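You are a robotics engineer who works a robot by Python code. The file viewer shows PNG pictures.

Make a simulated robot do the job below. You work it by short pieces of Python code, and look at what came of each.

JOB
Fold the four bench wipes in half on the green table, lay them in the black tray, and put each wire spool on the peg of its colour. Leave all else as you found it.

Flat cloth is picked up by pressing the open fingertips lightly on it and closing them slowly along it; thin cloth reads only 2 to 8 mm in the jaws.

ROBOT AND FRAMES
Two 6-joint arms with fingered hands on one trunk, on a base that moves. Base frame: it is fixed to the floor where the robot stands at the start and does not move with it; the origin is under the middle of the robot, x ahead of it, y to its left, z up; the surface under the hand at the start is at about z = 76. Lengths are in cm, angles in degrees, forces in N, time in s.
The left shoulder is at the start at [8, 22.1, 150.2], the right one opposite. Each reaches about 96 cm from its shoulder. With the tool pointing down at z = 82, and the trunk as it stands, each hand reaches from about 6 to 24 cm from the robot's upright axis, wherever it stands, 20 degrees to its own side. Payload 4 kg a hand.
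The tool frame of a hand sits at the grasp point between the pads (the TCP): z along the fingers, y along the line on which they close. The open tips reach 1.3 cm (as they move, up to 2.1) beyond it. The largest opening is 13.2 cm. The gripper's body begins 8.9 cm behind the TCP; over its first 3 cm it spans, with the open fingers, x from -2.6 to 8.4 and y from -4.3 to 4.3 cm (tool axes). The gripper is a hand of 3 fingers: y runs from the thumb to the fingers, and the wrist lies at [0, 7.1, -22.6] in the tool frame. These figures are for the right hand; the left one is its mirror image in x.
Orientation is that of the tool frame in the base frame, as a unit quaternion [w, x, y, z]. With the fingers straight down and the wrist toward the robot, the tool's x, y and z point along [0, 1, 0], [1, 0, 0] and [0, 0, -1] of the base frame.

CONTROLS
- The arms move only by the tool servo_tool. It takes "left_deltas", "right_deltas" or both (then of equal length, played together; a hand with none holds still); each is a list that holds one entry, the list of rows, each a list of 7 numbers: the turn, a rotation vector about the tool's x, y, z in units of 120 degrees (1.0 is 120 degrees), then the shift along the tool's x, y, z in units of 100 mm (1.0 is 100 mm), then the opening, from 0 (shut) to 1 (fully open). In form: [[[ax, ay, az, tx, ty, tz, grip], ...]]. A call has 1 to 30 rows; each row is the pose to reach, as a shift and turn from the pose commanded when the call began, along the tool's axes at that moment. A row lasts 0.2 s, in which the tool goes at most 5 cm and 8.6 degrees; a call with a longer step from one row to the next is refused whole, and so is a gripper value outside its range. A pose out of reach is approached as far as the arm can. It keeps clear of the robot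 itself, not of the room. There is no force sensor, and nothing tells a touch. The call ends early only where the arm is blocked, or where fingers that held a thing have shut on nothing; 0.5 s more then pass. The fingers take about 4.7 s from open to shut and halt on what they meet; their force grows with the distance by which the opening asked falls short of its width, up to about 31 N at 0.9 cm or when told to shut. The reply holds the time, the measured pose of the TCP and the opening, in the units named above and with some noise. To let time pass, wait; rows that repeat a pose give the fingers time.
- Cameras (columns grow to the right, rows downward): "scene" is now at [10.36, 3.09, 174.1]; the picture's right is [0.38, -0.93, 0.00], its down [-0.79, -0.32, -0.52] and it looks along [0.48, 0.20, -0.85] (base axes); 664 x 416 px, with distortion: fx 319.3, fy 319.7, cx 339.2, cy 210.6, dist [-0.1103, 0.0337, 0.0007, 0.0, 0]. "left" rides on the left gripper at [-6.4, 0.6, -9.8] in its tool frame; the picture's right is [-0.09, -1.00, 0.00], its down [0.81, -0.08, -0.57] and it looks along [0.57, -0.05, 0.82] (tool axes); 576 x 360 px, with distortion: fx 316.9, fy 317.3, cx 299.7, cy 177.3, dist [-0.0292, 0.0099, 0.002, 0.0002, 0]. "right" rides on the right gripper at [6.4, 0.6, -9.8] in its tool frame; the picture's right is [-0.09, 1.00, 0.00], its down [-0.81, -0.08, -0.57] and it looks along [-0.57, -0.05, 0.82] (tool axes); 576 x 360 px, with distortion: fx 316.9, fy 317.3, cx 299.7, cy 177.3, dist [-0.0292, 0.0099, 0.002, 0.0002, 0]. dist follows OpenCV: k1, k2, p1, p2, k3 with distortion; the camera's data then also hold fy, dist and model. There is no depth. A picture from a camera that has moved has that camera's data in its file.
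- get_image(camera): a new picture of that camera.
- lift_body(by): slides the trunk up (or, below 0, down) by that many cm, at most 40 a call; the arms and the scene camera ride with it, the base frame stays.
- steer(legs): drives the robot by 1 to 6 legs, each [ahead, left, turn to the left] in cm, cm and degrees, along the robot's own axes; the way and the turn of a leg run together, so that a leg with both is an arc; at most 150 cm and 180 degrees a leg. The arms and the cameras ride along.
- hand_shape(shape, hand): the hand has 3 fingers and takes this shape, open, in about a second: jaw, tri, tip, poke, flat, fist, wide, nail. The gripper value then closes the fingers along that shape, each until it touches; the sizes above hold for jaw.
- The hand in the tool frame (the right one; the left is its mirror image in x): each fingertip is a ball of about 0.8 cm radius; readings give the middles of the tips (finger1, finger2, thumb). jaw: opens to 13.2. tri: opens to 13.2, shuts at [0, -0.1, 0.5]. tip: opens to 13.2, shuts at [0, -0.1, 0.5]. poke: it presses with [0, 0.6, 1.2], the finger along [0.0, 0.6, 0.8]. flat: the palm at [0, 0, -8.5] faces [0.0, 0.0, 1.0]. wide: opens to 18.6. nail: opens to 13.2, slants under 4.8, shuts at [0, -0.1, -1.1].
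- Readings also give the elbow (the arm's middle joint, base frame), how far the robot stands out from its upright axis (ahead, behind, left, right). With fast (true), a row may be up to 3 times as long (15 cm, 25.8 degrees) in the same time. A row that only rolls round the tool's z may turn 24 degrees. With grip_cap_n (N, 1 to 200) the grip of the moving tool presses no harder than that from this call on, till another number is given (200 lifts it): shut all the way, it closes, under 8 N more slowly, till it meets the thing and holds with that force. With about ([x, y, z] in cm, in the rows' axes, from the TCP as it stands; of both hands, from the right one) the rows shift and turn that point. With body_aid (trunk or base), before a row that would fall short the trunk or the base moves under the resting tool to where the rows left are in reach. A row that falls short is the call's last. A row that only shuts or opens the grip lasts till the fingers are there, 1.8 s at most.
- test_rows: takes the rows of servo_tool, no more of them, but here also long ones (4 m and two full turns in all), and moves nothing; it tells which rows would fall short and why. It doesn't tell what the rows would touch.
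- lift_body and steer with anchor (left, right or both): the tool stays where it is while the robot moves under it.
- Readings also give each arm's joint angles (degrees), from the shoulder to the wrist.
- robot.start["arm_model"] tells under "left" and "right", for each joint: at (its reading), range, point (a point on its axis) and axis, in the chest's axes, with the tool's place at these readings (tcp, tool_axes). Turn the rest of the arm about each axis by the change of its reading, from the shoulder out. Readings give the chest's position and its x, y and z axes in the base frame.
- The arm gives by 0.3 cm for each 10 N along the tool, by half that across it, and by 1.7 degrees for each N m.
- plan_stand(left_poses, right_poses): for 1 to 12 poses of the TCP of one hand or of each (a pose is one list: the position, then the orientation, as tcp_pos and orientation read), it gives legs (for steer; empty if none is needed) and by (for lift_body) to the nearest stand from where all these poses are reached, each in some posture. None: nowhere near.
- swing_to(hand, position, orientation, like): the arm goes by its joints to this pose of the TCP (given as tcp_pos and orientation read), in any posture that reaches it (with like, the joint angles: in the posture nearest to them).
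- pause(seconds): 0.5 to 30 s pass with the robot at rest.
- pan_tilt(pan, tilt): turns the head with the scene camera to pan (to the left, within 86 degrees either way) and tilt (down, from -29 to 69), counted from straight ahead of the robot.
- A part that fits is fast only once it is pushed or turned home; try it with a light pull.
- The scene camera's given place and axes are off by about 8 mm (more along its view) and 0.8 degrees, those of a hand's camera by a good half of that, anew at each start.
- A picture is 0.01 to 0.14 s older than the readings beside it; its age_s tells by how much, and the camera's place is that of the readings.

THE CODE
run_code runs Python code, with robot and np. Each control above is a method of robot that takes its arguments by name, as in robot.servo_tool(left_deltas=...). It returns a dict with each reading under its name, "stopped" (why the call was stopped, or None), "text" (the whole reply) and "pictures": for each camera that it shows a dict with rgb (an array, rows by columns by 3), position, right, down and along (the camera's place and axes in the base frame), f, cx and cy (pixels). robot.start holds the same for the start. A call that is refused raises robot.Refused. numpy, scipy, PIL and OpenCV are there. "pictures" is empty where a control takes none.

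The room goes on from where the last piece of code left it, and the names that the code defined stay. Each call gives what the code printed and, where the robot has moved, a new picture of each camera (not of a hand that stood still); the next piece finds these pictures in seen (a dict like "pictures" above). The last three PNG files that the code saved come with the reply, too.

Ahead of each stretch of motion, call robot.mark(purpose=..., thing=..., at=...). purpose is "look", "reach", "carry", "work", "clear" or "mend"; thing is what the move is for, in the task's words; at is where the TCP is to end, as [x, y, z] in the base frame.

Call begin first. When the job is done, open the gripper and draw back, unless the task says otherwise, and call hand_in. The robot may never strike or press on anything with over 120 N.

Request:
begin()

```text
The code runs in /workdir/runs/start0.
clock: 0.0
left_tcp_pos: [44.21, 59.39, 91.3]
left_orientation: [-0.001, 0.707, 0.707, -0.001]
left_width: 13.19
left_shape: jaw
left_fingertips: [[-1.2, 7.42, 0.52], [1.21, 7.43, 0.47], [-0.04, -7.54, 0.4]]
left_joint angles: [40.8, 31.7, 0.0, 54.2, -27.7, -115.5, -46.2]
left_elbow: [25.4, 37.1, 120.3]
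right_tcp_pos: [57.17, 0.94, 91.41]
right_orientation: [-0.001, 0.706, 0.708, 0.001]
right_width: 13.19
right_shape: jaw
right_fingertips: [[1.2, 7.46, 0.52], [-1.24, 7.41, 0.48], [0.02, -7.5, 0.42]]
right_joint angles: [-22.2, 41.1, 0.0, 37.9, 15.7, -115.8, 24.2]
right_elbow: [33.5, -11.7, 124.4]
trunk travel left (down, up): [-75.4, 8.6]
robot x, y, heading: [0.08, 0.12, 0.3]
stands out: [71.0, 29.0, 65.0, 31.0]
chest position: [0.45, 0.25, 150.19]
chest axes: [[1.0, 0.0, -0.003], [0.0, 1.0, -0.0016], [0.003, 0.0016, 1.0]]
head pan, tilt: [22.3, 58.5]
at 0 s; pictures: scene, right, left
```

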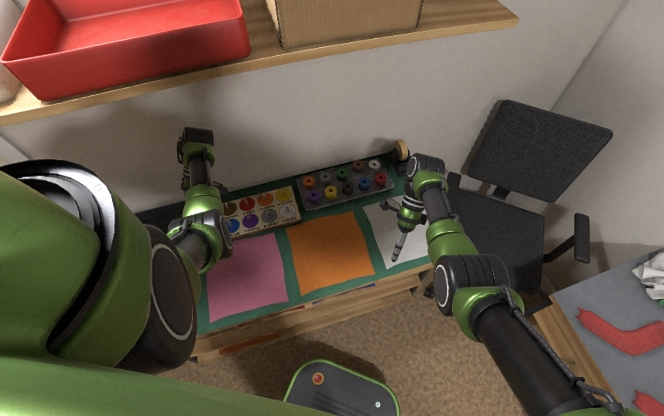

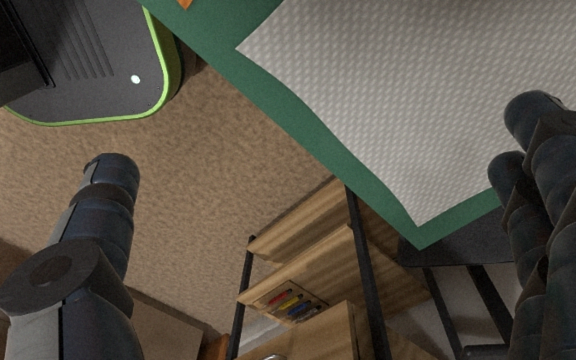

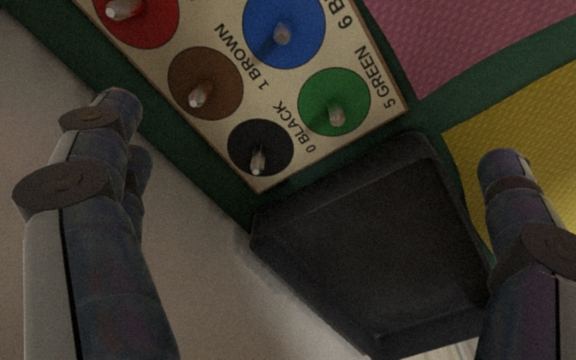

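```python
import numpy as np, cv2
from PIL import Image
S=robot.start
print(S.keys())
for k,p in S['pictures'].items():
    print(k,{a:b for a,b in p.items() if a!='rgb'})
print(S['arm_model'])
im=Image.fromarray(S['pictures']['scene']['rgb'])
im.crop((130,120,470,370)).resize((1360,1000),Image.LANCZOS).save('a.png')
print(S['text'])
```

```text
dict_keys(['stopped', 'text', 'clock', 'left_tcp_pos', 'left_orientation', 'left_width', 'left_shape', 'left_fingertips', 'left_joint angles', 'left_elbow', 'right_tcp_pos', 'right_orientation', 'right_width', 'right_shape', 'right_fingertips', 'right_joint angles', 'right_elbow', 'trunk travel left (down, up)', 'robot x, y, heading', 'stands out', 'chest position', 'chest axes', 'head pan, tilt', 'pictures', 'arm_model'])
scene {'position': array([ 10.36,   3.09, 174.1 ]), 'right': array([ 3.791e-01, -9.253e-01,  4.000e-04]), 'down': array([-0.7906, -0.3241, -0.5195]), 'along': array([ 0.4809,  0.1967, -0.8544]), 'f': 319.3, 'cx': 339.2, 'cy': 210.6, 'fy': 319.7, 'dist': array([-0.1103,  0.0337,  0.0007,  0.    ,  0.    ]), 'model': 'radial', 'age_s': 0.044}
right {'position': array([ 57.82,   7.44, 101.22]), 'right': array([ 9.957e-01, -9.250e-02,  7.000e-04]), 'down': array([-0.0761, -0.8158,  0.5734]), 'along': array([-0.0524, -0.571 , -0.8193]), 'f': 316.9, 'cx': 299.7, 'cy': 177.3, 'fy': 317.3, 'dist': array([-0.0292,  0.0099,  0.002 ,  0.0002,  0.    ]), 'model': 'radial', 'age_s': 0.031}
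left {'position': array([ 44.81,  53.11, 101.08]), 'right': array([-0.9958, -0.0916,  0.0011]), 'down': array([-0.0744,  0.8149,  0.5748]), 'along': array([-0.0535,  0.5724, -0.8182]), 'f': 316.9, 'cx': 299.7, 'cy': 177.3, 'fy': 317.3, 'dist': array([-0.0292,  0.0099,  0.002 ,  0.0002,  0.    ]), 'model': 'radial', 'age_s': 0.032}
{'left': {'at': [40.83, 31.73, 0.0, 54.25, -27.75, -115.48, -46.24], 'range': [[-107.0, 107.0], [-66.0, 124.0], [0.0, 0.0], [2.0, 147.0], [-164.0, 164.0], [-115.0, 115.0], [-172.0, 172.0]], 'point': [[7.51, 21.82, 10.43], [7.55, 21.84, 0.07], [12.05, 25.72, -9.48], [25.0, 36.89, -29.75], [33.07, 43.86, -34.27], [50.63, 59.03, -35.82], [46.16, 59.04, -41.2]], 'axis': [[-0.003, -0.0016, 1.0], [0.6538, -0.7567, 0.0007], [0.0, 0.0, 0.0], [0.6538, -0.7567, 0.0007], [-0.755, -0.6523, 0.0668], [0.5553, -0.6903, -0.4639], [0.6396, -0.0021, 0.7687]], 'slides': [False, False, False, False, False, False, False], 'tcp': [43.66, 59.09, -58.41], 'tool_axes': [[-0.0002, 1.0, 0.0029], [1.0, 0.0002, 0.0041], [0.0041, 0.0029, -1.0]]}, 'right': {'at': [-22.19, 41.1, 0.0, 37.9, 15.7, -115.77, 24.16], 'range': [[-107.0, 107.0], [-66.0, 124.0], [0.0, 0.0], [2.0, 147.0], [-164.0, 164.0], [-115.0, 115.0], [-172.0, 172.0]], 'point': [[7.51, -22.35, 10.36], [7.55, -22.33, 0.0], [14.42, -19.52, -8.45], [33.1, -11.9, -25.67], [42.39, -8.11, -31.45], [63.54, 0.52, -35.81], [59.08, 0.55, -41.2]], 'axis': [[0.003, 0.0016, -1.0], [0.3776, -0.926, -0.0004], [0.0, 0.0, 0.0], [0.3776, -0.926, -0.0004], [0.9095, 0.371, -0.1875], [0.3165, -0.9105, -0.2662], [-0.6381, 0.0033, -0.77]], 'slides': [False, False, False, False, False, False, False], 'tcp': [56.61, 0.64, -58.41], 'tool_axes': [[-0.0016, 1.0, 0.0055], [1.0, 0.0015, 0.0062], [0.0062, 0.0055, -1.0]]}}
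clock: 0.0
left_tcp_pos: [44.21, 59.39, 91.3]
left_orientation: [-0.001, 0.707, 0.707, -0.001]
left_width: 13.19
left_shape: jaw
left_fingertips: [[-1.2, 7.42, 0.52], [1.21, 7.43, 0.47], [-0.04, -7.54, 0.4]]
left_joint angles: [40.8, 31.7, 0.0, 54.2, -27.7, -115.5, -46.2]
left_elbow: [25.4, 37.1, 120.3]
right_tcp_pos: [57.17, 0.94, 91.41]
right_orientation: [-0.001, 0.706, 0.708, 0.001]
right_width: 13.19
right_shape: jaw
right_fingertips: [[1.2, 7.46, 0.52], [-1.24, 7.41, 0.48], [0.02, -7.5, 0.42]]
right_joint angles: [-22.2, 41.1, 0.0, 37.9, 15.7, -115.8, 24.2]
right_elbow: [33.5, -11.7, 124.4]
trunk travel left (down, up): [-75.4, 8.6]
robot x, y, heading: [0.08, 0.12, 0.3]
stands out: [71.0, 29.0, 65.0, 31.0]
chest position: [0.45, 0.25, 150.19]
chest axes: [[1.0, 0.0, -0.003], [0.0, 1.0, -0.0016], [0.003, 0.0016, 1.0]]
head pan, tilt: [22.3, 58.5]
at 0 s; pictures: a.png
```

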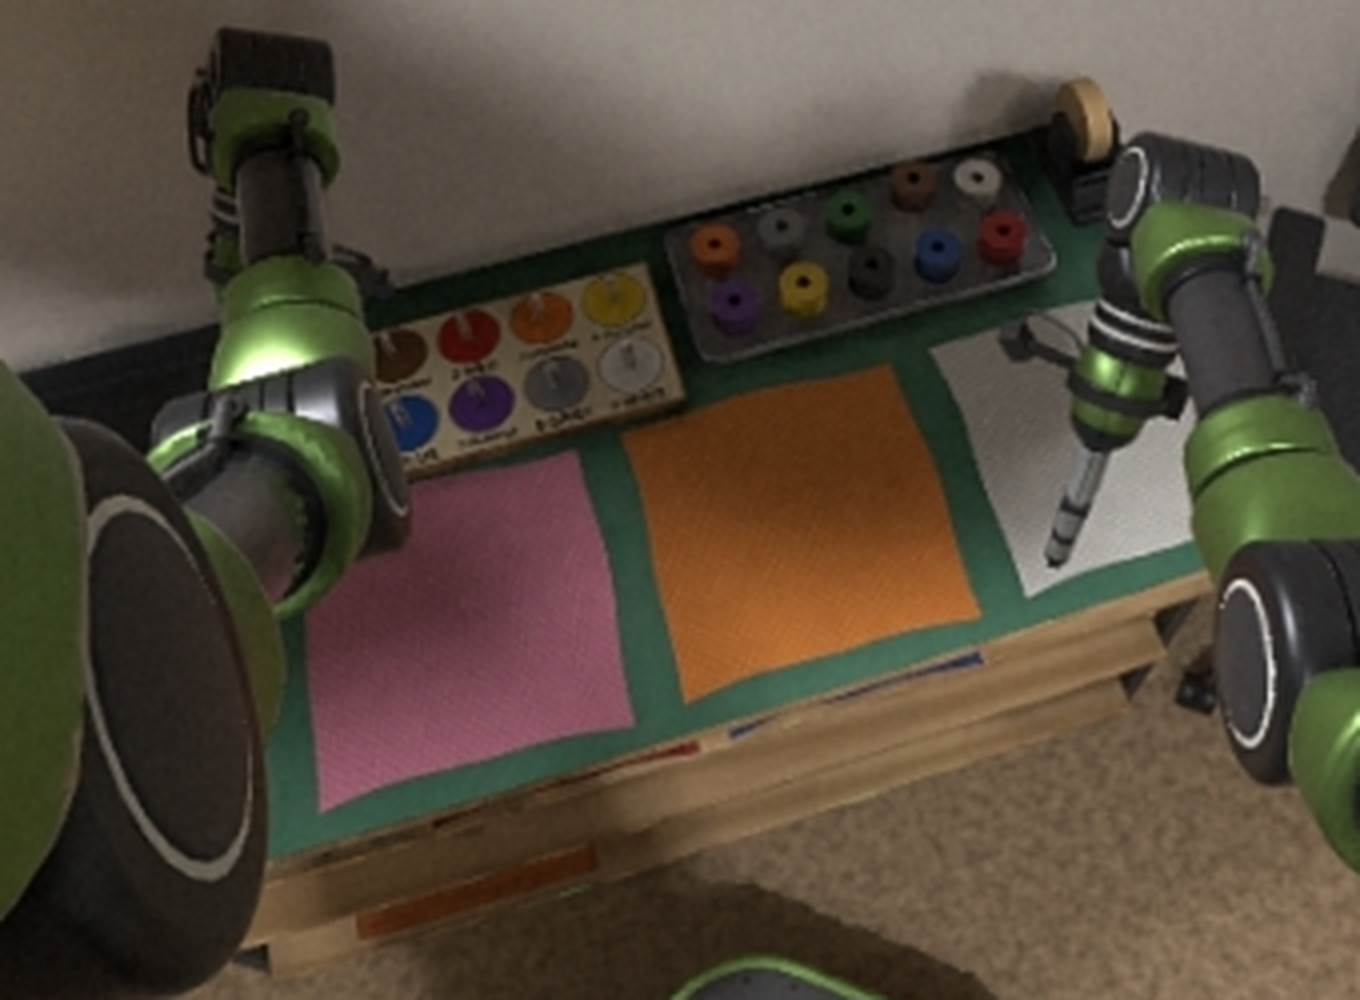

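```python
from scipy.spatial.transform import Rotation as Rot
def Kd(p):
    K=np.array([[p['f'],0,p['cx']],[0,p.get('fy',p['f']),p['cy']],[0,0,1.]])
    return K,np.array(p.get('dist',[0,0,0,0,0]),float)
def camR(p):
    R=np.array([p['right'],p['down'],p['along']],float).T
    u,s,vt=np.linalg.svd(R); return u@vt
def ray(p,uv):
    K,d=Kd(p)
    uv=np.array(uv,float).reshape(-1,1,2)
    n=cv2.undistortPointsIter(uv,K,d,None,None,(cv2.TERM_CRITERIA_COUNT|cv2.TERM_CRITERIA_EPS,50,1e-9)).reshape(-1,2)
    v=np.c_[n,np.ones(len(n))]@camR(p).T
    return v/np.linalg.norm(v,axis=1,keepdims=True)
def onz(p,uv,z):
    v=ray(p,uv); o=np.array(p['position'],float)
    r=o+v*((z-o[2])/v[:,2])[:,None]
    return r[0] if np.ndim(uv)==1 else r
def proj(p,X):
    K,d=Kd(p); X1=np.array(X,float).reshape(-1,3)
    c=(X1-np.array(p['position']))@camR(p)
    uv,_=cv2.projectPoints(c,np.zeros(3),np.zeros(3),K,d)
    uv=uv.reshape(-1,2)
    return uv[0] if np.ndim(X)==1 else uv
def tri(obs):
    A=np.zeros((3,3));b=np.zeros(3);L=[]
    for p,uv in obs:
        v=ray(p,uv)[0];o=np.array(p['position'],float);M=np.eye(3)-np.outer(v,v);A+=M;b+=M@o;L.append((M,o))
    X=np.linalg.solve(A,b)
    return X,[float(np.linalg.norm(M@(X-o))) for M,o in L]
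np.set_printoptions(precision=2,suppress=True,linewidth=160)
P0=S['pictures']
sc=P0['scene']
c=lambda u,v:(130+u/4-0.375,120+v/4-0.375)
pts=dict(pinkFL=c(320,812),pinkFR=c(636,724),pinkBR=c(578,449),orFL=c(687,705),orFR=c(982,616),orBR=c(890,365),orBL=c(622,433),whFL=c(1028,597),whBL=c(930,348),edgeL=c(272,862),edgeR=c(1205,568),backL=c(400,290),backR=c(1040,135),boardBR=c(647,262),boardFR=c(686,400))
for k,v in pts.items(): print(k,onz(sc,v,76))
print(tri([(sc,pts['whFL']),(P0['right'],(235,48))]))
print(tri([(sc,pts['orFR']),(P0['right'],(186,10))]))
for k,v in dict(whFL=(235,48),whFR=(418,227),matFR=(420,250)).items(): print(k,onz(P0['right'],v,76))
for k,v in dict(pinkBL=(417,100),yelBR=(441,134),b1=(410,110),b2=(258,192),t1=(420,130),t2=(252,212),t3=(495,300)).items(): print(k,onz(P0['left'],v,76))
Image.fromarray(P0['left']['rgb']).resize((1152,720),Image.LANCZOS).point(lambda v:int(255*(v/255)**0.6)).save('a.png')
def ortho(p,z,x0,x1,y0,y1,s=10,th=0,o=(0,0),gam=1.0):
    # picture up = +x', left = +y'
    xs=np.arange(x1,x0,-1/s);ys=np.arange(y1,y0,-1/s)
    X,Y=np.meshgrid(xs,ys,indexing='ij')
    ct,st=np.cos(np.radians(th)),np.sin(np.radians(th))
    W=np.stack([o[0]+ct*X-st*Y,o[1]+st*X+ct*Y,np.full_like(X,z)],-1).reshape(-1,3)
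    K,d=Kd(p);cc=(W-np.array(p['position']))@camR(p)
    x=cc[:,0]/cc[:,2];y=cc[:,1]/cc[:,2];r2=x*x+y*y
    k=1+d[0]*r2+d[1]*r2*r2
    u=K[0,0]*(x*k+2*d[2]*x*y+d[3]*(r2+2*x*x))+K[0,2];v=K[1,1]*(y*k+d[2]*(r2+2*y*y)+2*d[3]*x*y)+K[1,2]
    u[cc[:,2]<=0]=-10
    out=cv2.remap(p['rgb'],u.reshape(X.shape).astype('f4'),v.reshape(X.shape).astype('f4'),cv2.INTER_CUBIC)
    if gam!=1: out=(255*(out/255.)**gam).astype('u1')
    return out
Image.fromarray(ortho(sc,76,0,110,-40,110,8)).save('b.png')
```

```text
pinkFL [13.83 47.03 76.  ]
pinkFR [29.46 27.81 76.  ]
pinkBR [49.01 43.3  76.  ]
orFL [32.35 24.8  76.  ]
orFR [47.98  5.94 76.  ]
orBR [67.23 21.33 76.  ]
orBL [51.88 40.47 76.  ]
whFL [50.92  2.99 76.  ]
whBL [70.28 18.62 76.  ]
edgeL [ 9.19 48.38 76.  ]
edgeR [58.82 -9.92 76.  ]
backL [57.43 67.07 76.  ]
backR [98.51 17.02 76.  ]
boardBR [69.14 46.73 76.  ]
boardFR [57.   36.73 76.  ]
(array([51.87,  2.45, 74.19]), [0.5737296880378755, 0.5737296880378709])
(array([48.77,  5.5 , 74.16]), [0.4940495690920351, 0.49404956909203945])
whFL [52.42  2.26 76.  ]
whFR [ 68.5  -17.94  76.  ]
matFR [ 69.18 -21.68  76.  ]
pinkBL [34.19 61.95 76.  ]
yelBR [31.11 64.82 76.  ]
b1 [34.52 62.88 76.  ]
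b2 [47.16 72.82 76.  ]
t1 [33.1  64.62 76.  ]
t2 [47.74 75.53 76.  ]
t3 [15.1  88.32 76.  ]
at 0 s; pictures: a.png, b.png
```

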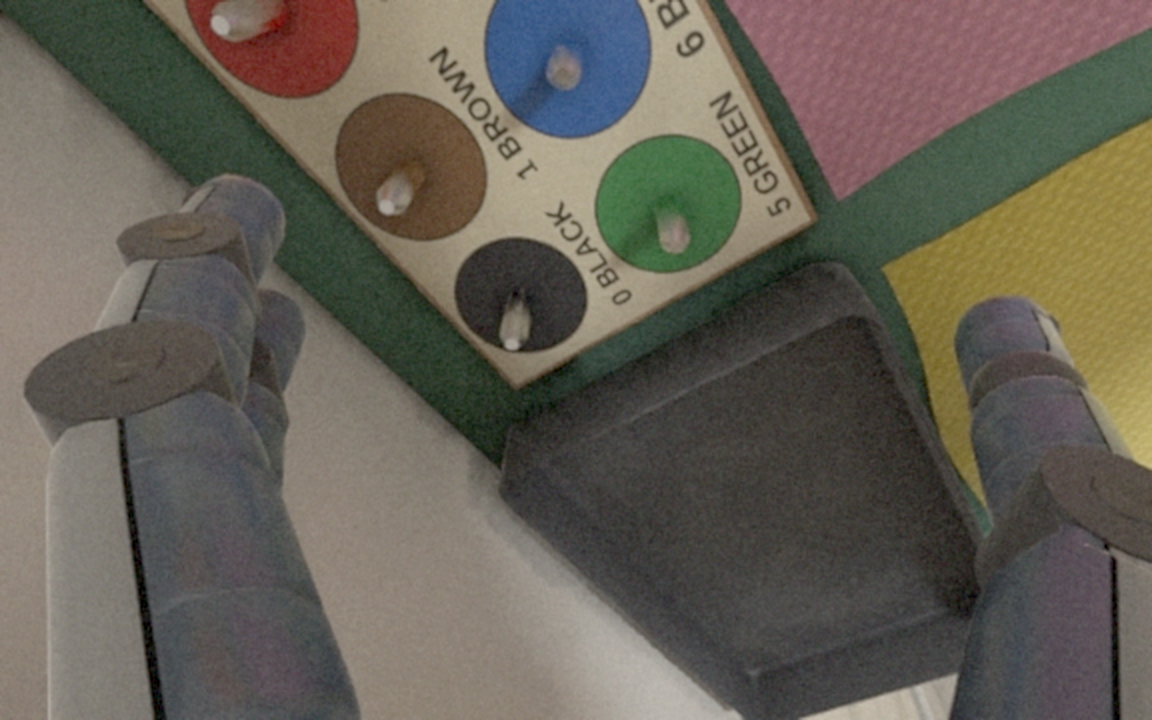

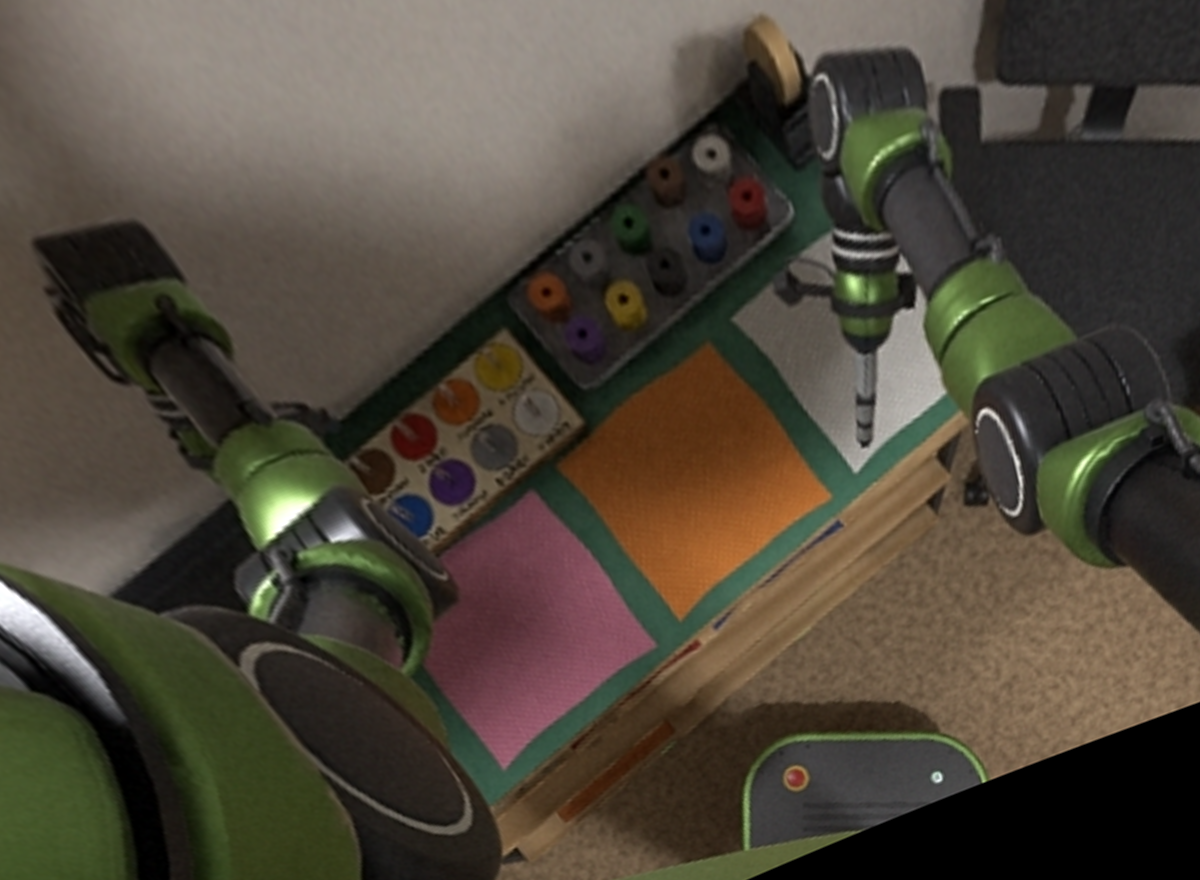

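```python
from scipy.optimize import least_squares
AM=S['arm_model']
def q2R(q): return Rot.from_quat([q[1],q[2],q[3],q[0]]).as_matrix()
def R2q(R):
    q=Rot.from_matrix(R).as_quat(); return [float(q[3]),float(q[0]),float(q[1]),float(q[2])]
def fk(h,q,full=False):
    m=AM[h];R=np.eye(3);t=np.zeros(3);P=[]
    for i in range(7):
        a=np.array(m['axis'][i]);p=np.array(m['point'][i])
        P.append(R@p+t)
        if np.linalg.norm(a)<.5: continue
        Ri=Rot.from_rotvec(a/np.linalg.norm(a)*np.radians(q[i]-m['at'][i])).as_matrix()
        t=R@(p-Ri@p)+t;R=R@Ri
    T=np.array(m['tool_axes']).T
    if full: return R@np.array(m['tcp'])+t,R@T,P
    return R@np.array(m['tcp'])+t,R@T
IDX=[0,1,3,4,5,6]
def ik(h,p,R,q0):
    rg=np.array(AM[h]['range'])[IDX]
    def f(x):
        q=np.zeros(7);q[IDX]=x;pp,RR=fk(h,q)
        return np.r_[pp-p,Rot.from_matrix(RR@R.T).as_rotvec()*30]
    x0=np.clip(np.array(q0,float)[IDX],rg[:,0]+.01,rg[:,1]-.01)
    s=least_squares(f,x0,bounds=(rg[:,0],rg[:,1]),max_nfev=60)
    q=np.zeros(7);q[IDX]=s.x
    return q,np.linalg.norm(s.fun)
def Rz(a): return Rot.from_euler('z',a,degrees=True).as_matrix()
def Ry(a): return Rot.from_euler('y',a,degrees=True).as_matrix()
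def Rx(a): return Rot.from_euler('x',a,degrees=True).as_matrix()
RN=np.array([[0,-1,0],[-1,0,0],[0,0,-1.]]).T   # tool down, y toward robot
def RT(yaw=0,tilt=0): return Rz(yaw)@Ry(-tilt)@RN   # tilt>0: fingers point forward
for cz in (150,135,125):
  print('chest',cz)
  for (u,v) in [(35,-9),(47,-9),(60,-9),(75,-9),(47,20),(60,20),(47,35),(75,20),(75,-35),(35,-50),(60,-50)]:
    q,e=ik('right',np.array([u,v,76-cz]),RT(),[0,30,0,60,0,-50,0])
    print((u,v),q.round(0),round(e,2),fk('right',q,True)[2][3].round(0))
TH=40
def toT(p): return np.array(p,float)@Rz(TH)
def toB(p): return np.array(p,float)@Rz(TH).T
for z in (130,140,150):
    print(z,toT(onz(sc,[(2,118),(265,60),(518,18),(495,0)],z)))
Image.fromarray(P0['right']['rgb']).crop((180,0,576,260)).resize((1188,780),Image.LANCZOS).save('a.png')
```

```text
chest 150
(35, -9) [-33. -17.   0.  88. 148.  41.  52.] 0.0 [  2. -26. -37.]
(47, -9) [-22.  -1.   0.  73. 156.  37.  37.] 0.0 [ 11. -21. -38.]
(60, -9) [-16.  42.   0.   2. 120.  12.  72.] 1.82 [ 34. -14. -25.]
(75, -9) [-12.  43.   0.  12. 146.  13.  42.] 7.76 [ 35. -16. -25.]
(47, 20) [-52.  40.   0.  12. 125.  37.  94.] 1.79 [ 24.  -1. -26.]
(60, 20) [-42.  43.   0.  12. 125.  30.  86.] 7.75 [ 29.  -3. -25.]
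(47, 35) [-60.  44.   0.  12. 126.  39.  98.] 10.22 [ 22.   3. -24.]
(75, 20) [-34.  47.   0.  12. 125.  23.  79.] 16.27 [ 32.  -5. -23.]
(75, -35) [ 12.  43.   0.  12.  33. -13. 139.] 7.66 [ 35. -28. -25.]
(35, -50) [ 54.  -1.   0.  74.  40. -54. 107.] 0.0 [  9. -25. -38.]
(60, -50) [ 31.  40.   0.  12.  53. -24. 105.] 1.73 [ 31. -36. -26.]
chest 135
(35, -9) [ -5. -28.   0. 119.  14. -49. 172.] 10.07 [ -6. -24. -35.]
(47, -9) [ -7.  -8.   0. 104.  12. -54. 172.] 9.6 [  6. -22. -38.]
(60, -9) [ -7.  13.   0.  80.  10. -52. 172.] 8.63 [ 20. -21. -36.]
(75, -9) [ -8.  58.   0.   2.  13. -19. 172.] 5.3 [ 41. -18. -17.]
(47, 20) [-53.  25.   0.  65. 146.  67.  60.] 0.0 [ 19.  -7. -32.]
(60, 20) [-43.  57.   0.   5. 136.  40.  72.] 0.0 [ 32.   1. -17.]
(47, 35) [-60.  55.   0.  12. 135.  51.  85.] 2.69 [ 24.   6. -19.]
(75, 20) [-35.  56.   0.  12. 141.  32.  62.] 8.87 [ 35.  -3. -18.]
(75, -35) [ 12.  47.   0.  25.  14. -34. 159.] 0.0 [ 37. -29. -23.]
(35, -50) [ 54.  -6.   0. 104.  32. -75. 124.] 0.0 [  8. -22. -38.]
(60, -50) [ 31.  24.   0.  65.  24. -57. 141.] 0.0 [ 24. -32. -33.]
chest 125
(35, -9) [ -3. -28.   0. 135.  14. -65. 172.] 11.05 [ -7. -23. -35.]
(47, -9) [ -6.  -6.   0. 119.  10. -71. 172.] 10.68 [  7. -22. -38.]
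(60, -9) [ -7.  14.   0.  95.   7. -68. 172.] 9.63 [ 20. -21. -35.]
(75, -9) [ -7.  42.   0.  50.   9. -52. 172.] 7.92 [ 35. -19. -25.]
(47, 20) [-31.  15.   0.  86.  17. -54. 172.] 24.46 [ 19. -15. -35.]
(60, 20) [-29.  62.   0.   2.  27. -23. 172.] 17.96 [ 38.  -5. -14.]
(47, 35) [-61.  67.   0.   2. 138.  56.  81.] 0.71 [ 25.   9. -11.]
(75, 20) [-25.  65.   0.   2.  24. -18. 172.] 15.0 [ 40.  -7. -13.]
(75, -35) [ 12.  40.   0.  55.   9. -57. 166.] 0.0 [ 34. -28. -26.]
(35, -50) [ 54.  -3.   0. 118.  31. -89. 133.] 0.0 [  9. -24. -38.]
(60, -50) [ 31.  25.   0.  81.  21. -72. 148.] 0.0 [ 24. -32. -32.]
130 [[ 80.82  50.97 130.  ]
 [ 80.48  -8.43 130.  ]
 [ 81.16 -80.6  130.  ]
 [ 92.27 -80.24 130.  ]]
140 [[ 64.74  38.44 140.  ]
 [ 64.48  -7.49 140.  ]
 [ 65.   -63.29 140.  ]
 [ 73.6  -63.02 140.  ]]
150 [[ 48.67  25.91 150.  ]
 [ 48.48  -6.55 150.  ]
 [ 48.85 -45.99 150.  ]
 [ 54.92 -45.79 150.  ]]
at 0 s; pictures: a.png
```

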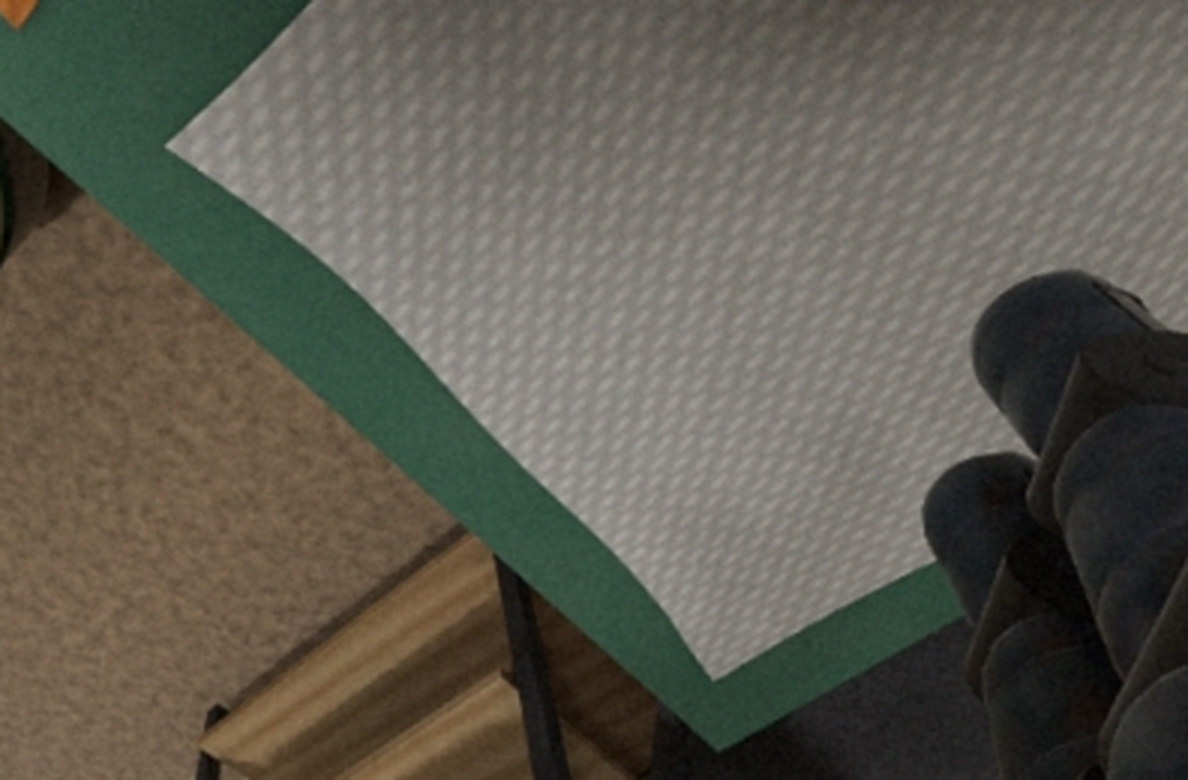

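```python
robot.mark(purpose="look",thing="floor and black tray at the table's left end",at=[44.2,59.4,91.3])
r=robot.pan_tilt(pan=80,tilt=55)
print(r['text'])
```

```text
clock: 1.7
left_tcp_pos: [44.22, 59.41, 91.33]
left_orientation: [-0.001, 0.707, 0.707, -0.002]
left_width: 13.19
left_shape: jaw
left_fingertips: [[-1.2, 7.42, 0.52], [1.21, 7.43, 0.47], [-0.04, -7.54, 0.4]]
left_joint angles: [40.8, 31.8, 0.0, 54.1, -27.8, -115.5, -46.3]
left_elbow: [25.4, 37.1, 120.3]
right_tcp_pos: [57.17, 0.94, 91.39]
right_orientation: [-0.001, 0.706, 0.708, 0.0]
right_width: 13.19
right_shape: jaw
right_fingertips: [[1.2, 7.46, 0.52], [-1.24, 7.41, 0.48], [0.02, -7.5, 0.42]]
right_joint angles: [-22.2, 41.2, 0.0, 37.6, 15.7, -115.7, 24.1]
right_elbow: [33.5, -11.7, 124.5]
trunk travel left (down, up): [-75.4, 8.6]
robot x, y, heading: [0.08, 0.12, 0.3]
stands out: [71.0, 29.0, 65.0, 31.0]
chest position: [0.45, 0.25, 150.19]
chest axes: [[1.0, 0.0, -0.003], [0.0, 1.0, -0.0017], [0.003, 0.0017, 1.0]]
head pan, tilt: [80.0, 55.0]
at 2 s; pictures: scene
```

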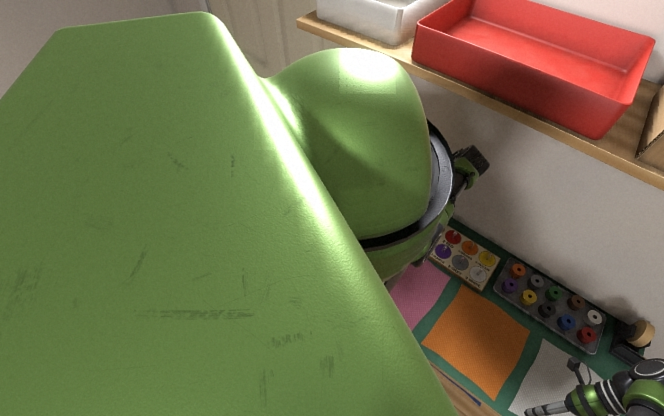

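```python
P1=dict(seen)
robot.mark(purpose="reach",thing="bench wipes (face the green table)",at=[-4.3,73.9,91.3])
r=robot.pan_tilt(pan=0,tilt=60)
r=robot.steer(legs=[[0,0,39.7]])
print(r['text'])
```

```text
clock: 6.0
left_tcp_pos: [-2.98, 73.92, 91.31]
left_orientation: [0.0, 0.43, 0.903, -0.002]
left_width: 13.19
left_shape: jaw
left_fingertips: [[-1.2, 7.42, 0.52], [1.21, 7.43, 0.47], [-0.04, -7.54, 0.4]]
left_joint angles: [40.8, 31.8, 0.0, 54.2, -27.7, -115.5, -46.2]
left_elbow: [-3.6, 44.8, 120.3]
right_tcp_pos: [43.88, 36.71, 91.38]
right_orientation: [-0.001, 0.43, 0.903, 0.0]
right_width: 13.19
right_shape: jaw
right_fingertips: [[1.2, 7.46, 0.52], [-1.24, 7.41, 0.48], [0.02, -7.5, 0.42]]
right_joint angles: [-22.2, 41.3, 0.0, 37.6, 15.7, -115.7, 24.1]
right_elbow: [33.4, 12.1, 124.5]
trunk travel left (down, up): [-75.4, 8.6]
robot x, y, heading: [-0.46, -0.35, 39.1]
stands out: [71.0, 29.0, 65.0, 31.0]
chest position: [0.28, 0.44, 150.19]
chest axes: [[0.7766, 0.63, -0.0033], [-0.63, 0.7766, -0.0011], [0.0018, 0.0029, 1.0]]
head pan, tilt: [0.1, 60.0]
at 6 s; pictures: scene, right, left
```

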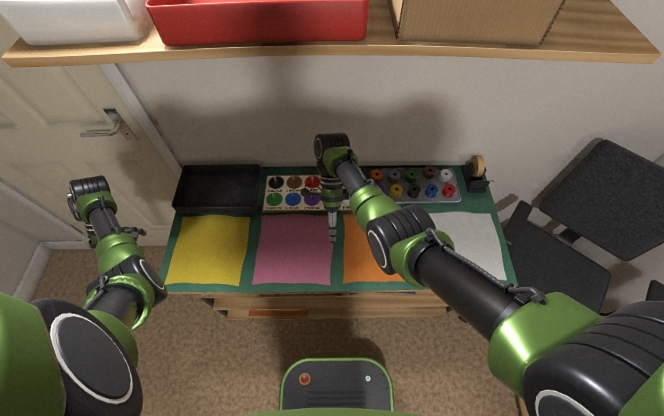

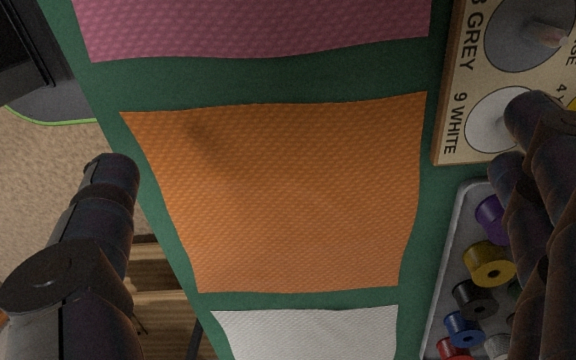

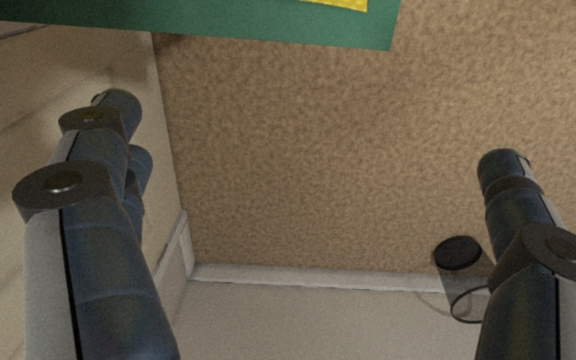

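```python
P2=dict(seen)
def crop(p,box,s,fn,gam=1.0,grid=0):
    im=Image.fromarray((255*(p['rgb']/255.)**gam).astype('u1')).crop(box).resize(((box[2]-box[0])*s,(box[3]-box[1])*s),Image.BICUBIC)
    if grid:
        from PIL import ImageDraw
        d=ImageDraw.Draw(im)
        for x in range((box[0]//grid+1)*grid,box[2],grid):
            X=(x-box[0]+.5)*s; d.line([X,0,X,8],fill='cyan'); d.text((X+2,8),str(x),fill='cyan')
        for y in range((box[1]//grid+1)*grid,box[3],grid):
            Y=(y-box[1]+.5)*s; d.line([0,Y,8,Y],fill='cyan'); d.text((10,Y-5),str(y),fill='cyan')
    if fn: im.save(fn)
    return im
crop(P2['scene'],(150,145,340,305),7,'a.png',0.6,10)
crop(P2['scene'],(335,145,525,305),7,'b.png',0.6,10)
crop(P2['right'],(0,0,576,360),2,'c.png',0.7,20)
for n,a,b in [('orFR',(186,10),(197,293)),('whFL',(235,48.5),(210.5,311))]:
    X,e=tri([(P0['right'],a),(P2['right'],b)]);print(n,toT(X),e)
X,e=tri([(P0['right'],(420,250)),(P0['right'],(420,250))]) if 0 else (0,0)
for z in (74,75,76):
    print(z,toT(onz(P2['right'],[(120,112.5),(197,293),(397,286),(427,92),(91,62),(431,36)],z)))
```

```text
orFR [ 41.09 -27.8   76.25] [0.20039812523262748, 0.2003981252326376]
whFL [ 41.59 -31.96  76.27] [0.06892403757880428, 0.06892403757878744]
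74 [[ 40.23  -3.54  74.  ]
 [ 39.3  -30.93  74.  ]
 [ 67.36 -32.34  74.  ]
 [ 68.17  -4.67  74.  ]
 [ 39.72   1.13  74.  ]
 [ 67.97   0.03  74.  ]]
75 [[ 40.89  -3.18  75.  ]
 [ 39.99 -29.56  75.  ]
 [ 67.02 -30.92  75.  ]
 [ 67.8   -4.27  75.  ]
 [ 40.4    1.32  75.  ]
 [ 67.6    0.26  75.  ]]
76 [[ 41.54  -2.81  76.  ]
 [ 40.68 -28.19  76.  ]
 [ 66.68 -29.5   76.  ]
 [ 67.43  -3.86  76.  ]
 [ 41.07   1.51  76.  ]
 [ 67.24   0.5   76.  ]]
at 6 s; pictures: a.png, b.png, c.png
```

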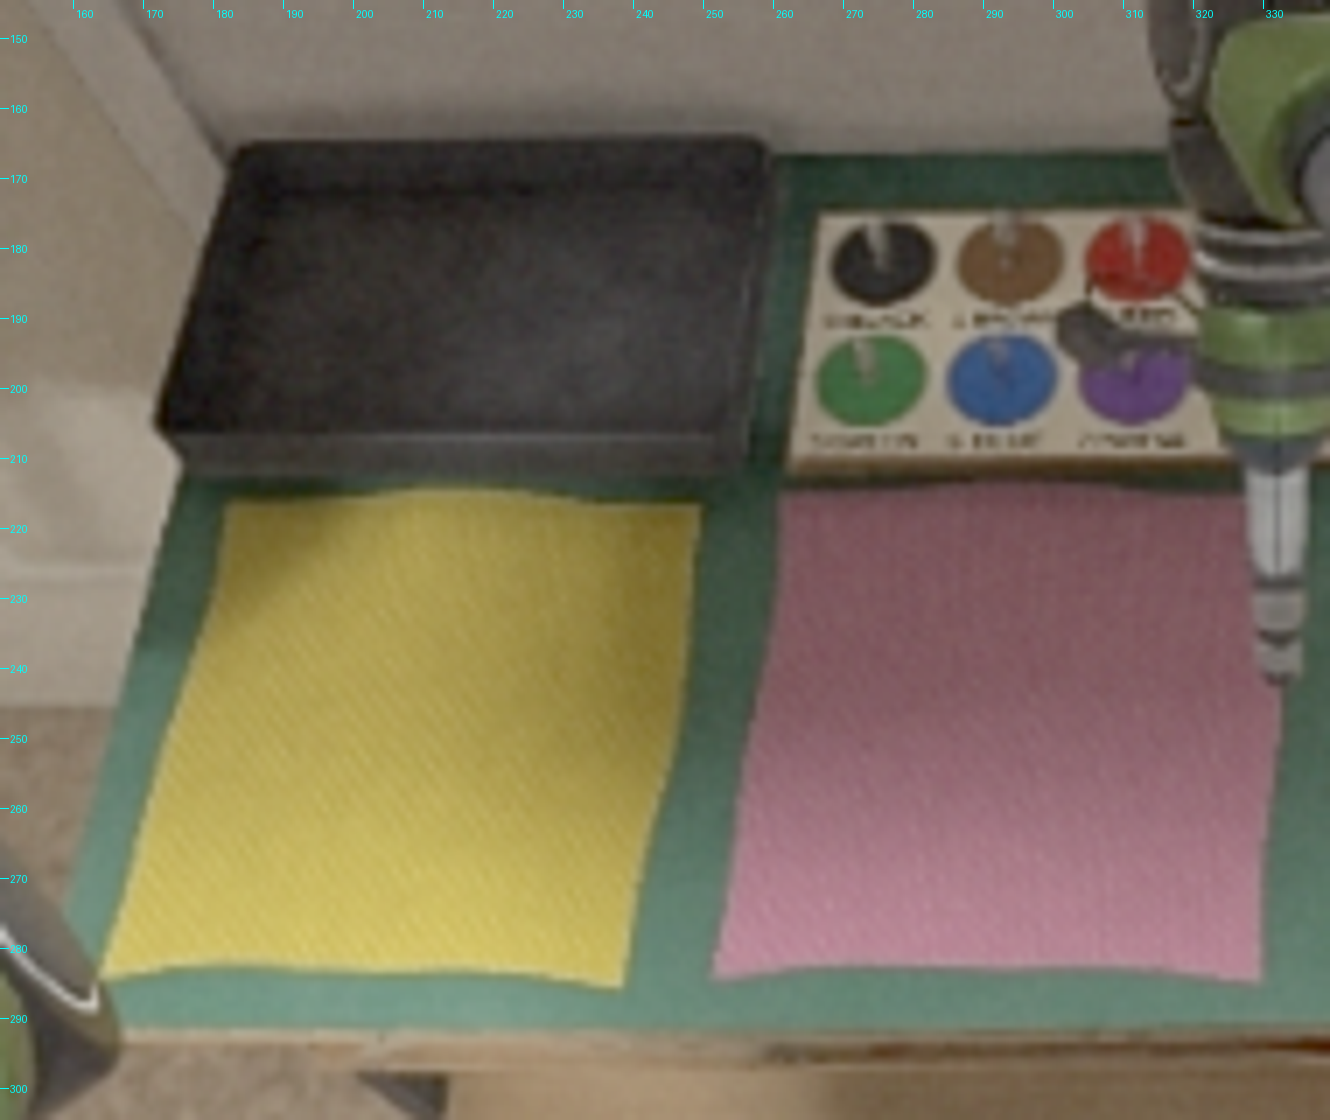

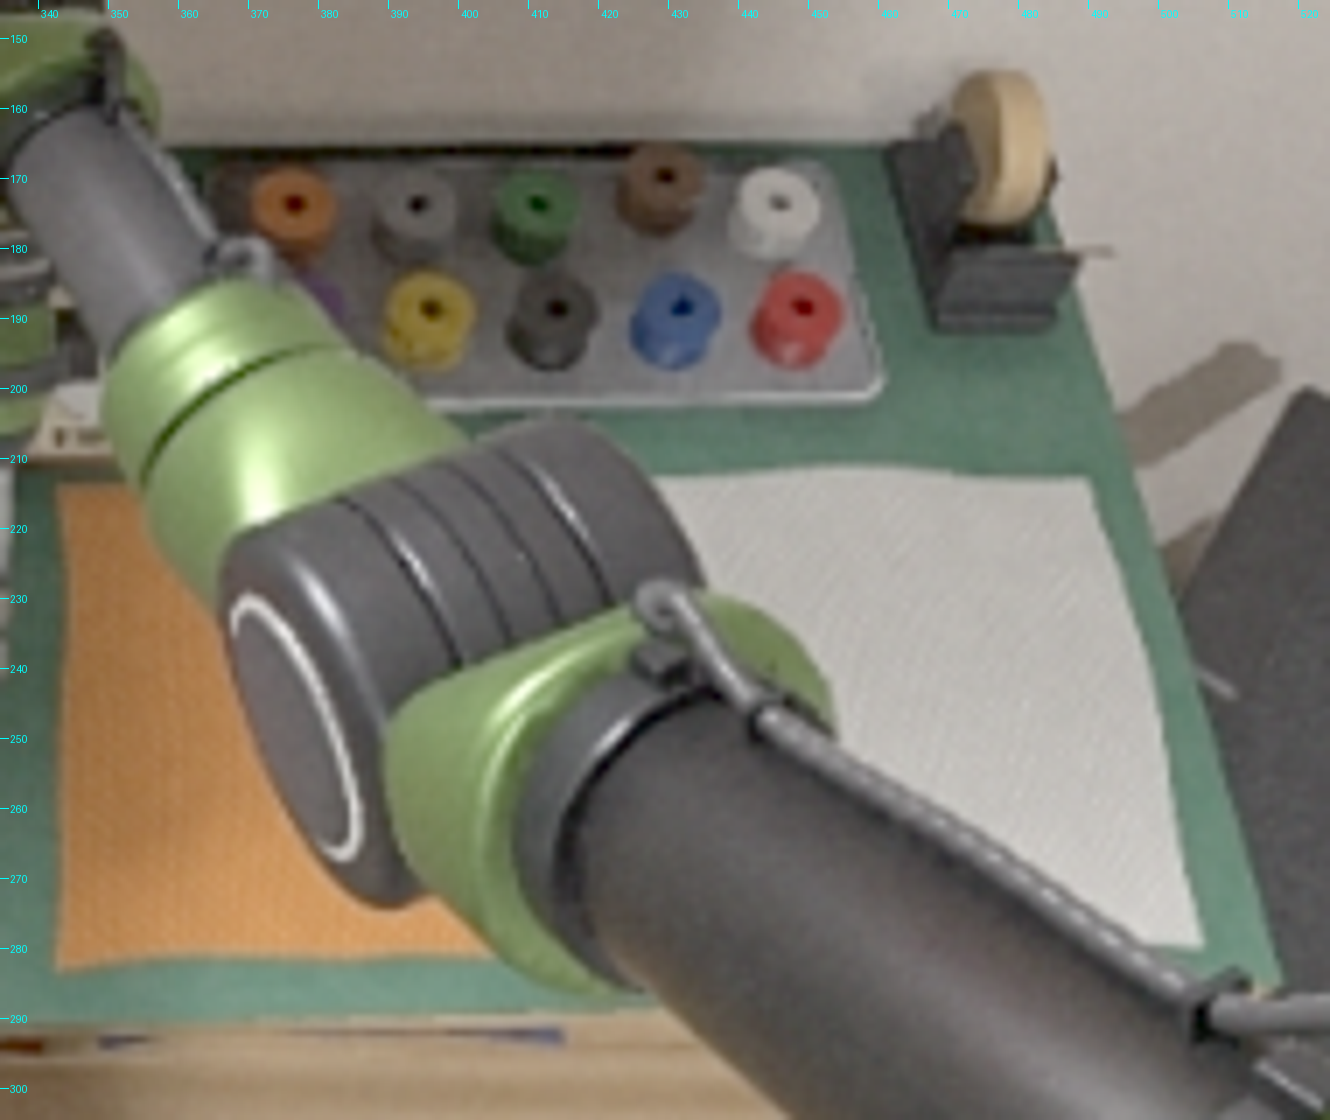

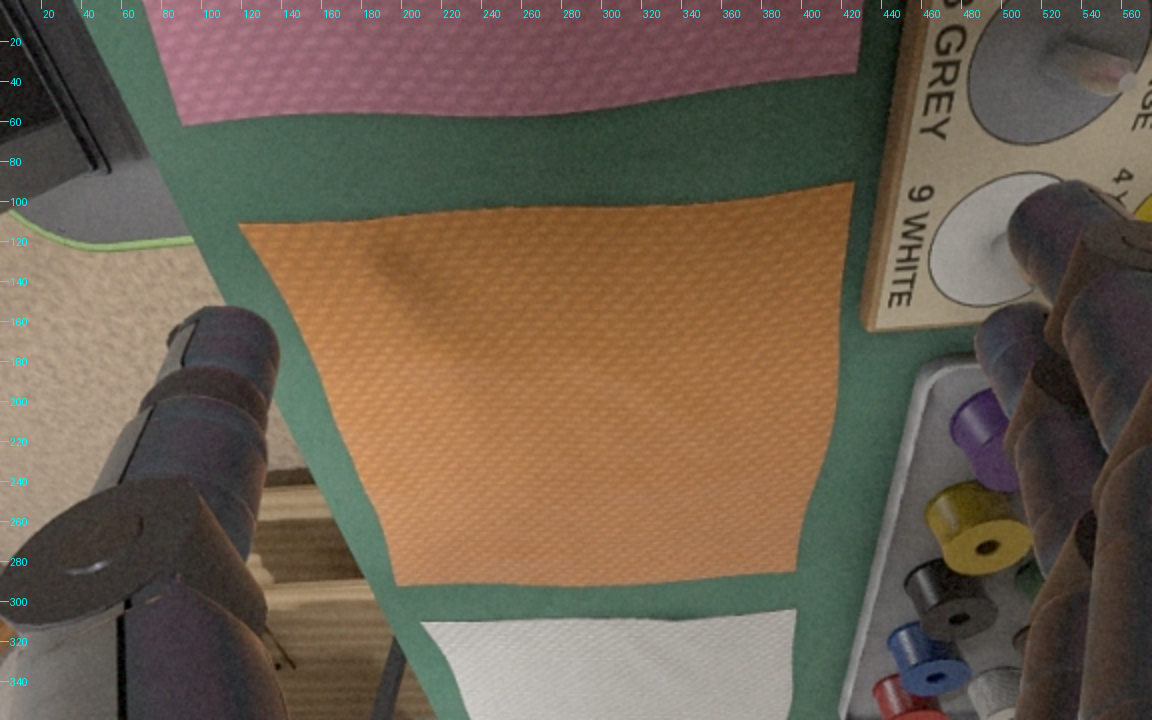

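```python
CAL={k:np.zeros(6) for k in ('scene','left','right')}
def fix(p,cam,cal=None):
    cal=CAL[cam] if cal is None else cal
    R=camR(p);q=dict(p)
    q['position']=np.array(p['position'])+R@cal[:3]
    R2=R@Rot.from_rotvec(np.radians(cal[3:])).as_matrix()
    q['right'],q['down'],q['along']=R2.T
    return q
def tf(p):  # picture with its camera given in table axes
    q=dict(p)
    for k in ('position','right','down','along'): q[k]=toT(p[k])
    return q
def C(pics,cam): return tf(fix(pics[cam],cam))
OBS=[]
def add(pics,cam,d,sig=0.6):
    for k,v in d.items(): OBS.append((pics[cam],cam,k,np.array(v,float),sig))
add(P0,'scene',{k:pts[k] for k in 'pinkFL pinkFR pinkBR orFL orFR orBR orBL whFL whBL'.split()})
add(P2,'scene',dict(yelFL=(163.5,284),yelFR=(238.5,285.7),yelBR=(249.7,216.3),yelBL=(181.4,216.3),pinkFL=(251,284.3),pinkFR=(329.6,284.7),pinkBL=(260.8,215),orFL=(342.2,283.3),orBL=(342.4,213.8),whFR=(506.3,279.8),whBR=(490,212.8)))
add(P0,'right',dict(orFR=(185.5,10),whFL=(234.8,48.3),whFR=(418,226.6)),1.0)
add(P2,'right',dict(orFL=(118.5,111.1),orFR=(197.1,292.5),orBR=(397.3,285.1),orBL=(426,90.3),pinkFR=(90.3,62.1),pinkBR=(427.7,35.8),whFL=(209.3,310.8),whBL=(397.3,304.1)),1.0)
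add(P0,'left',dict(pinkBL=(418.5,101),yelBR=(441,134)),1.0)
add(P2,'left',dict(yelFL=(367,12)),1.5)
FLAT=set(k for o in OBS for k in [o[2]])
def BA(verbose=True):
    names=sorted(set(o[2] for o in OBS));X0=[]
    for n in names:
        ob=[(tf(fix(o[0],o[1])),o[3]) for o in OBS if o[2]==n]
        X0.append(onz(ob[0][0],ob[0][1],76.2) if (n in FLAT or len(ob)<2) else tri(ob)[0])
    cams=['scene','left','right']
    def f(x):
        r=[];X=x[19:].reshape(-1,3)
        cache={}
        for p,cam,n,uv,s in OBS:
            i=cams.index(cam)
            if id(p) not in cache: cache[id(p)]=tf(fix(p,cam,x[6*i:6*i+6]))
            r+=list((proj(cache[id(p)],X[names.index(n)])-uv)/s)
        for i,cam in enumerate(cams):
            s=np.array([.4,.4,.7,.5,.5,.5])*(1 if i==0 else .6)
            r+=list(x[6*i:6*i+6]/s)
        for j,n in enumerate(names):
            if n in FLAT: r.append((X[j,2]-x[18])/.03)
        r.append((x[18]-76.2)/.7)
        return np.array(r)
    s=least_squares(f,np.r_[np.concatenate([CAL[c] for c in cams]),76.2,np.ravel(X0)],loss='soft_l1')
    for i,cam in enumerate(cams): CAL[cam]=s.x[6*i:6*i+6]
    cov=np.linalg.pinv(s.jac.T@s.jac)
    PT={n:s.x[19+3*j:22+3*j] for j,n in enumerate(names)}
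    if verbose:
        print(CAL,'z',s.x[18],np.sqrt(cov[18,18]),'rms',np.sqrt(np.mean(s.fun**2)))
        res=s.fun[:2*len(OBS)].reshape(-1,2)
        for o,e in zip(OBS,res):
            if np.linalg.norm(e)>2: print('res',o[1],o[2],e)
    return PT
PT=BA()
for k,v in PT.items(): print(k,v)
s2=C(P2,'scene');l0=C(P0,'left')
for n,a,b in [('trayFR',(255.5,206),(420,131)),('trayBR',(259,164.5),(250,243)),('trayBL',(183,165.5),(376,365))]:
    print(n,tri([(s2,a),(l0,b)]))
print(onz(s2,[(172,205),(255.5,206),(259,164.5),(183,165.5)],81))
print(onz(s2,[(176,212),(255,212),(260,166.5),(420,165.5),(200,292),(400,289.5)],76))
print(onz(l0,[(430,158),(372,340),(490,305)],76.3))
```

```text
{'scene': array([ 0.17, -0.08, -0.8 ,  0.29,  0.57,  0.09]), 'left': array([-0.12,  0.08,  0.07, -0.07, -0.06, -0.02]), 'right': array([-0.76, -0.  ,  0.67,  0.05, -0.12, -0.4 ])} z 76.16193926384074 0.3337574418309061 rms 0.5095219452734261
orBL [66.15 -3.6  76.16]
orBR [ 65.61 -28.39  76.16]
orFL [40.96 -2.79 76.16]
orFR [ 40.48 -27.54  76.16]
pinkBL [66.17 25.58 76.16]
pinkBR [65.8   0.48 76.16]
pinkFL [40.99 26.23 76.16]
pinkFR [40.53  1.3  76.16]
whBL [ 65.96 -32.46  76.16]
whBR [ 65.73 -57.35  76.16]
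whFL [ 40.89 -31.62  76.16]
whFR [ 40.46 -56.53  76.16]
yelBL [66.11 54.7  76.16]
yelBR [65.73 29.57 76.16]
yelFL [40.92 55.19 76.16]
yelFR [40.54 30.33 76.16]
trayFR (array([67.55, 26.56, 79.54]), [0.49949290316397277, 0.49949290316396744])
trayBR (array([85.32, 27.5 , 80.36]), [0.20072395557817635, 0.200723955578162])
trayBL (array([86.85, 57.57, 79.52]), [0.1799060180980404, 0.1799060180980743])
[[67.98 56.52 81.  ]
 [67.03 26.59 81.  ]
 [85.06 27.34 81.  ]
 [85.44 56.61 81.  ]]
[[ 68.03  57.27  76.  ]
 [ 67.55  27.92  76.  ]
 [ 88.04  28.3   76.  ]
 [ 87.64 -34.52  76.  ]
 [ 38.54  42.59  76.  ]
 [ 38.56 -20.82  76.  ]]
[[67.47 31.28 76.3 ]
 [86.7  57.07 76.3 ]
 [69.43 58.21 76.3 ]]
at 6 s; pictures: none, as the robot has not moved
```

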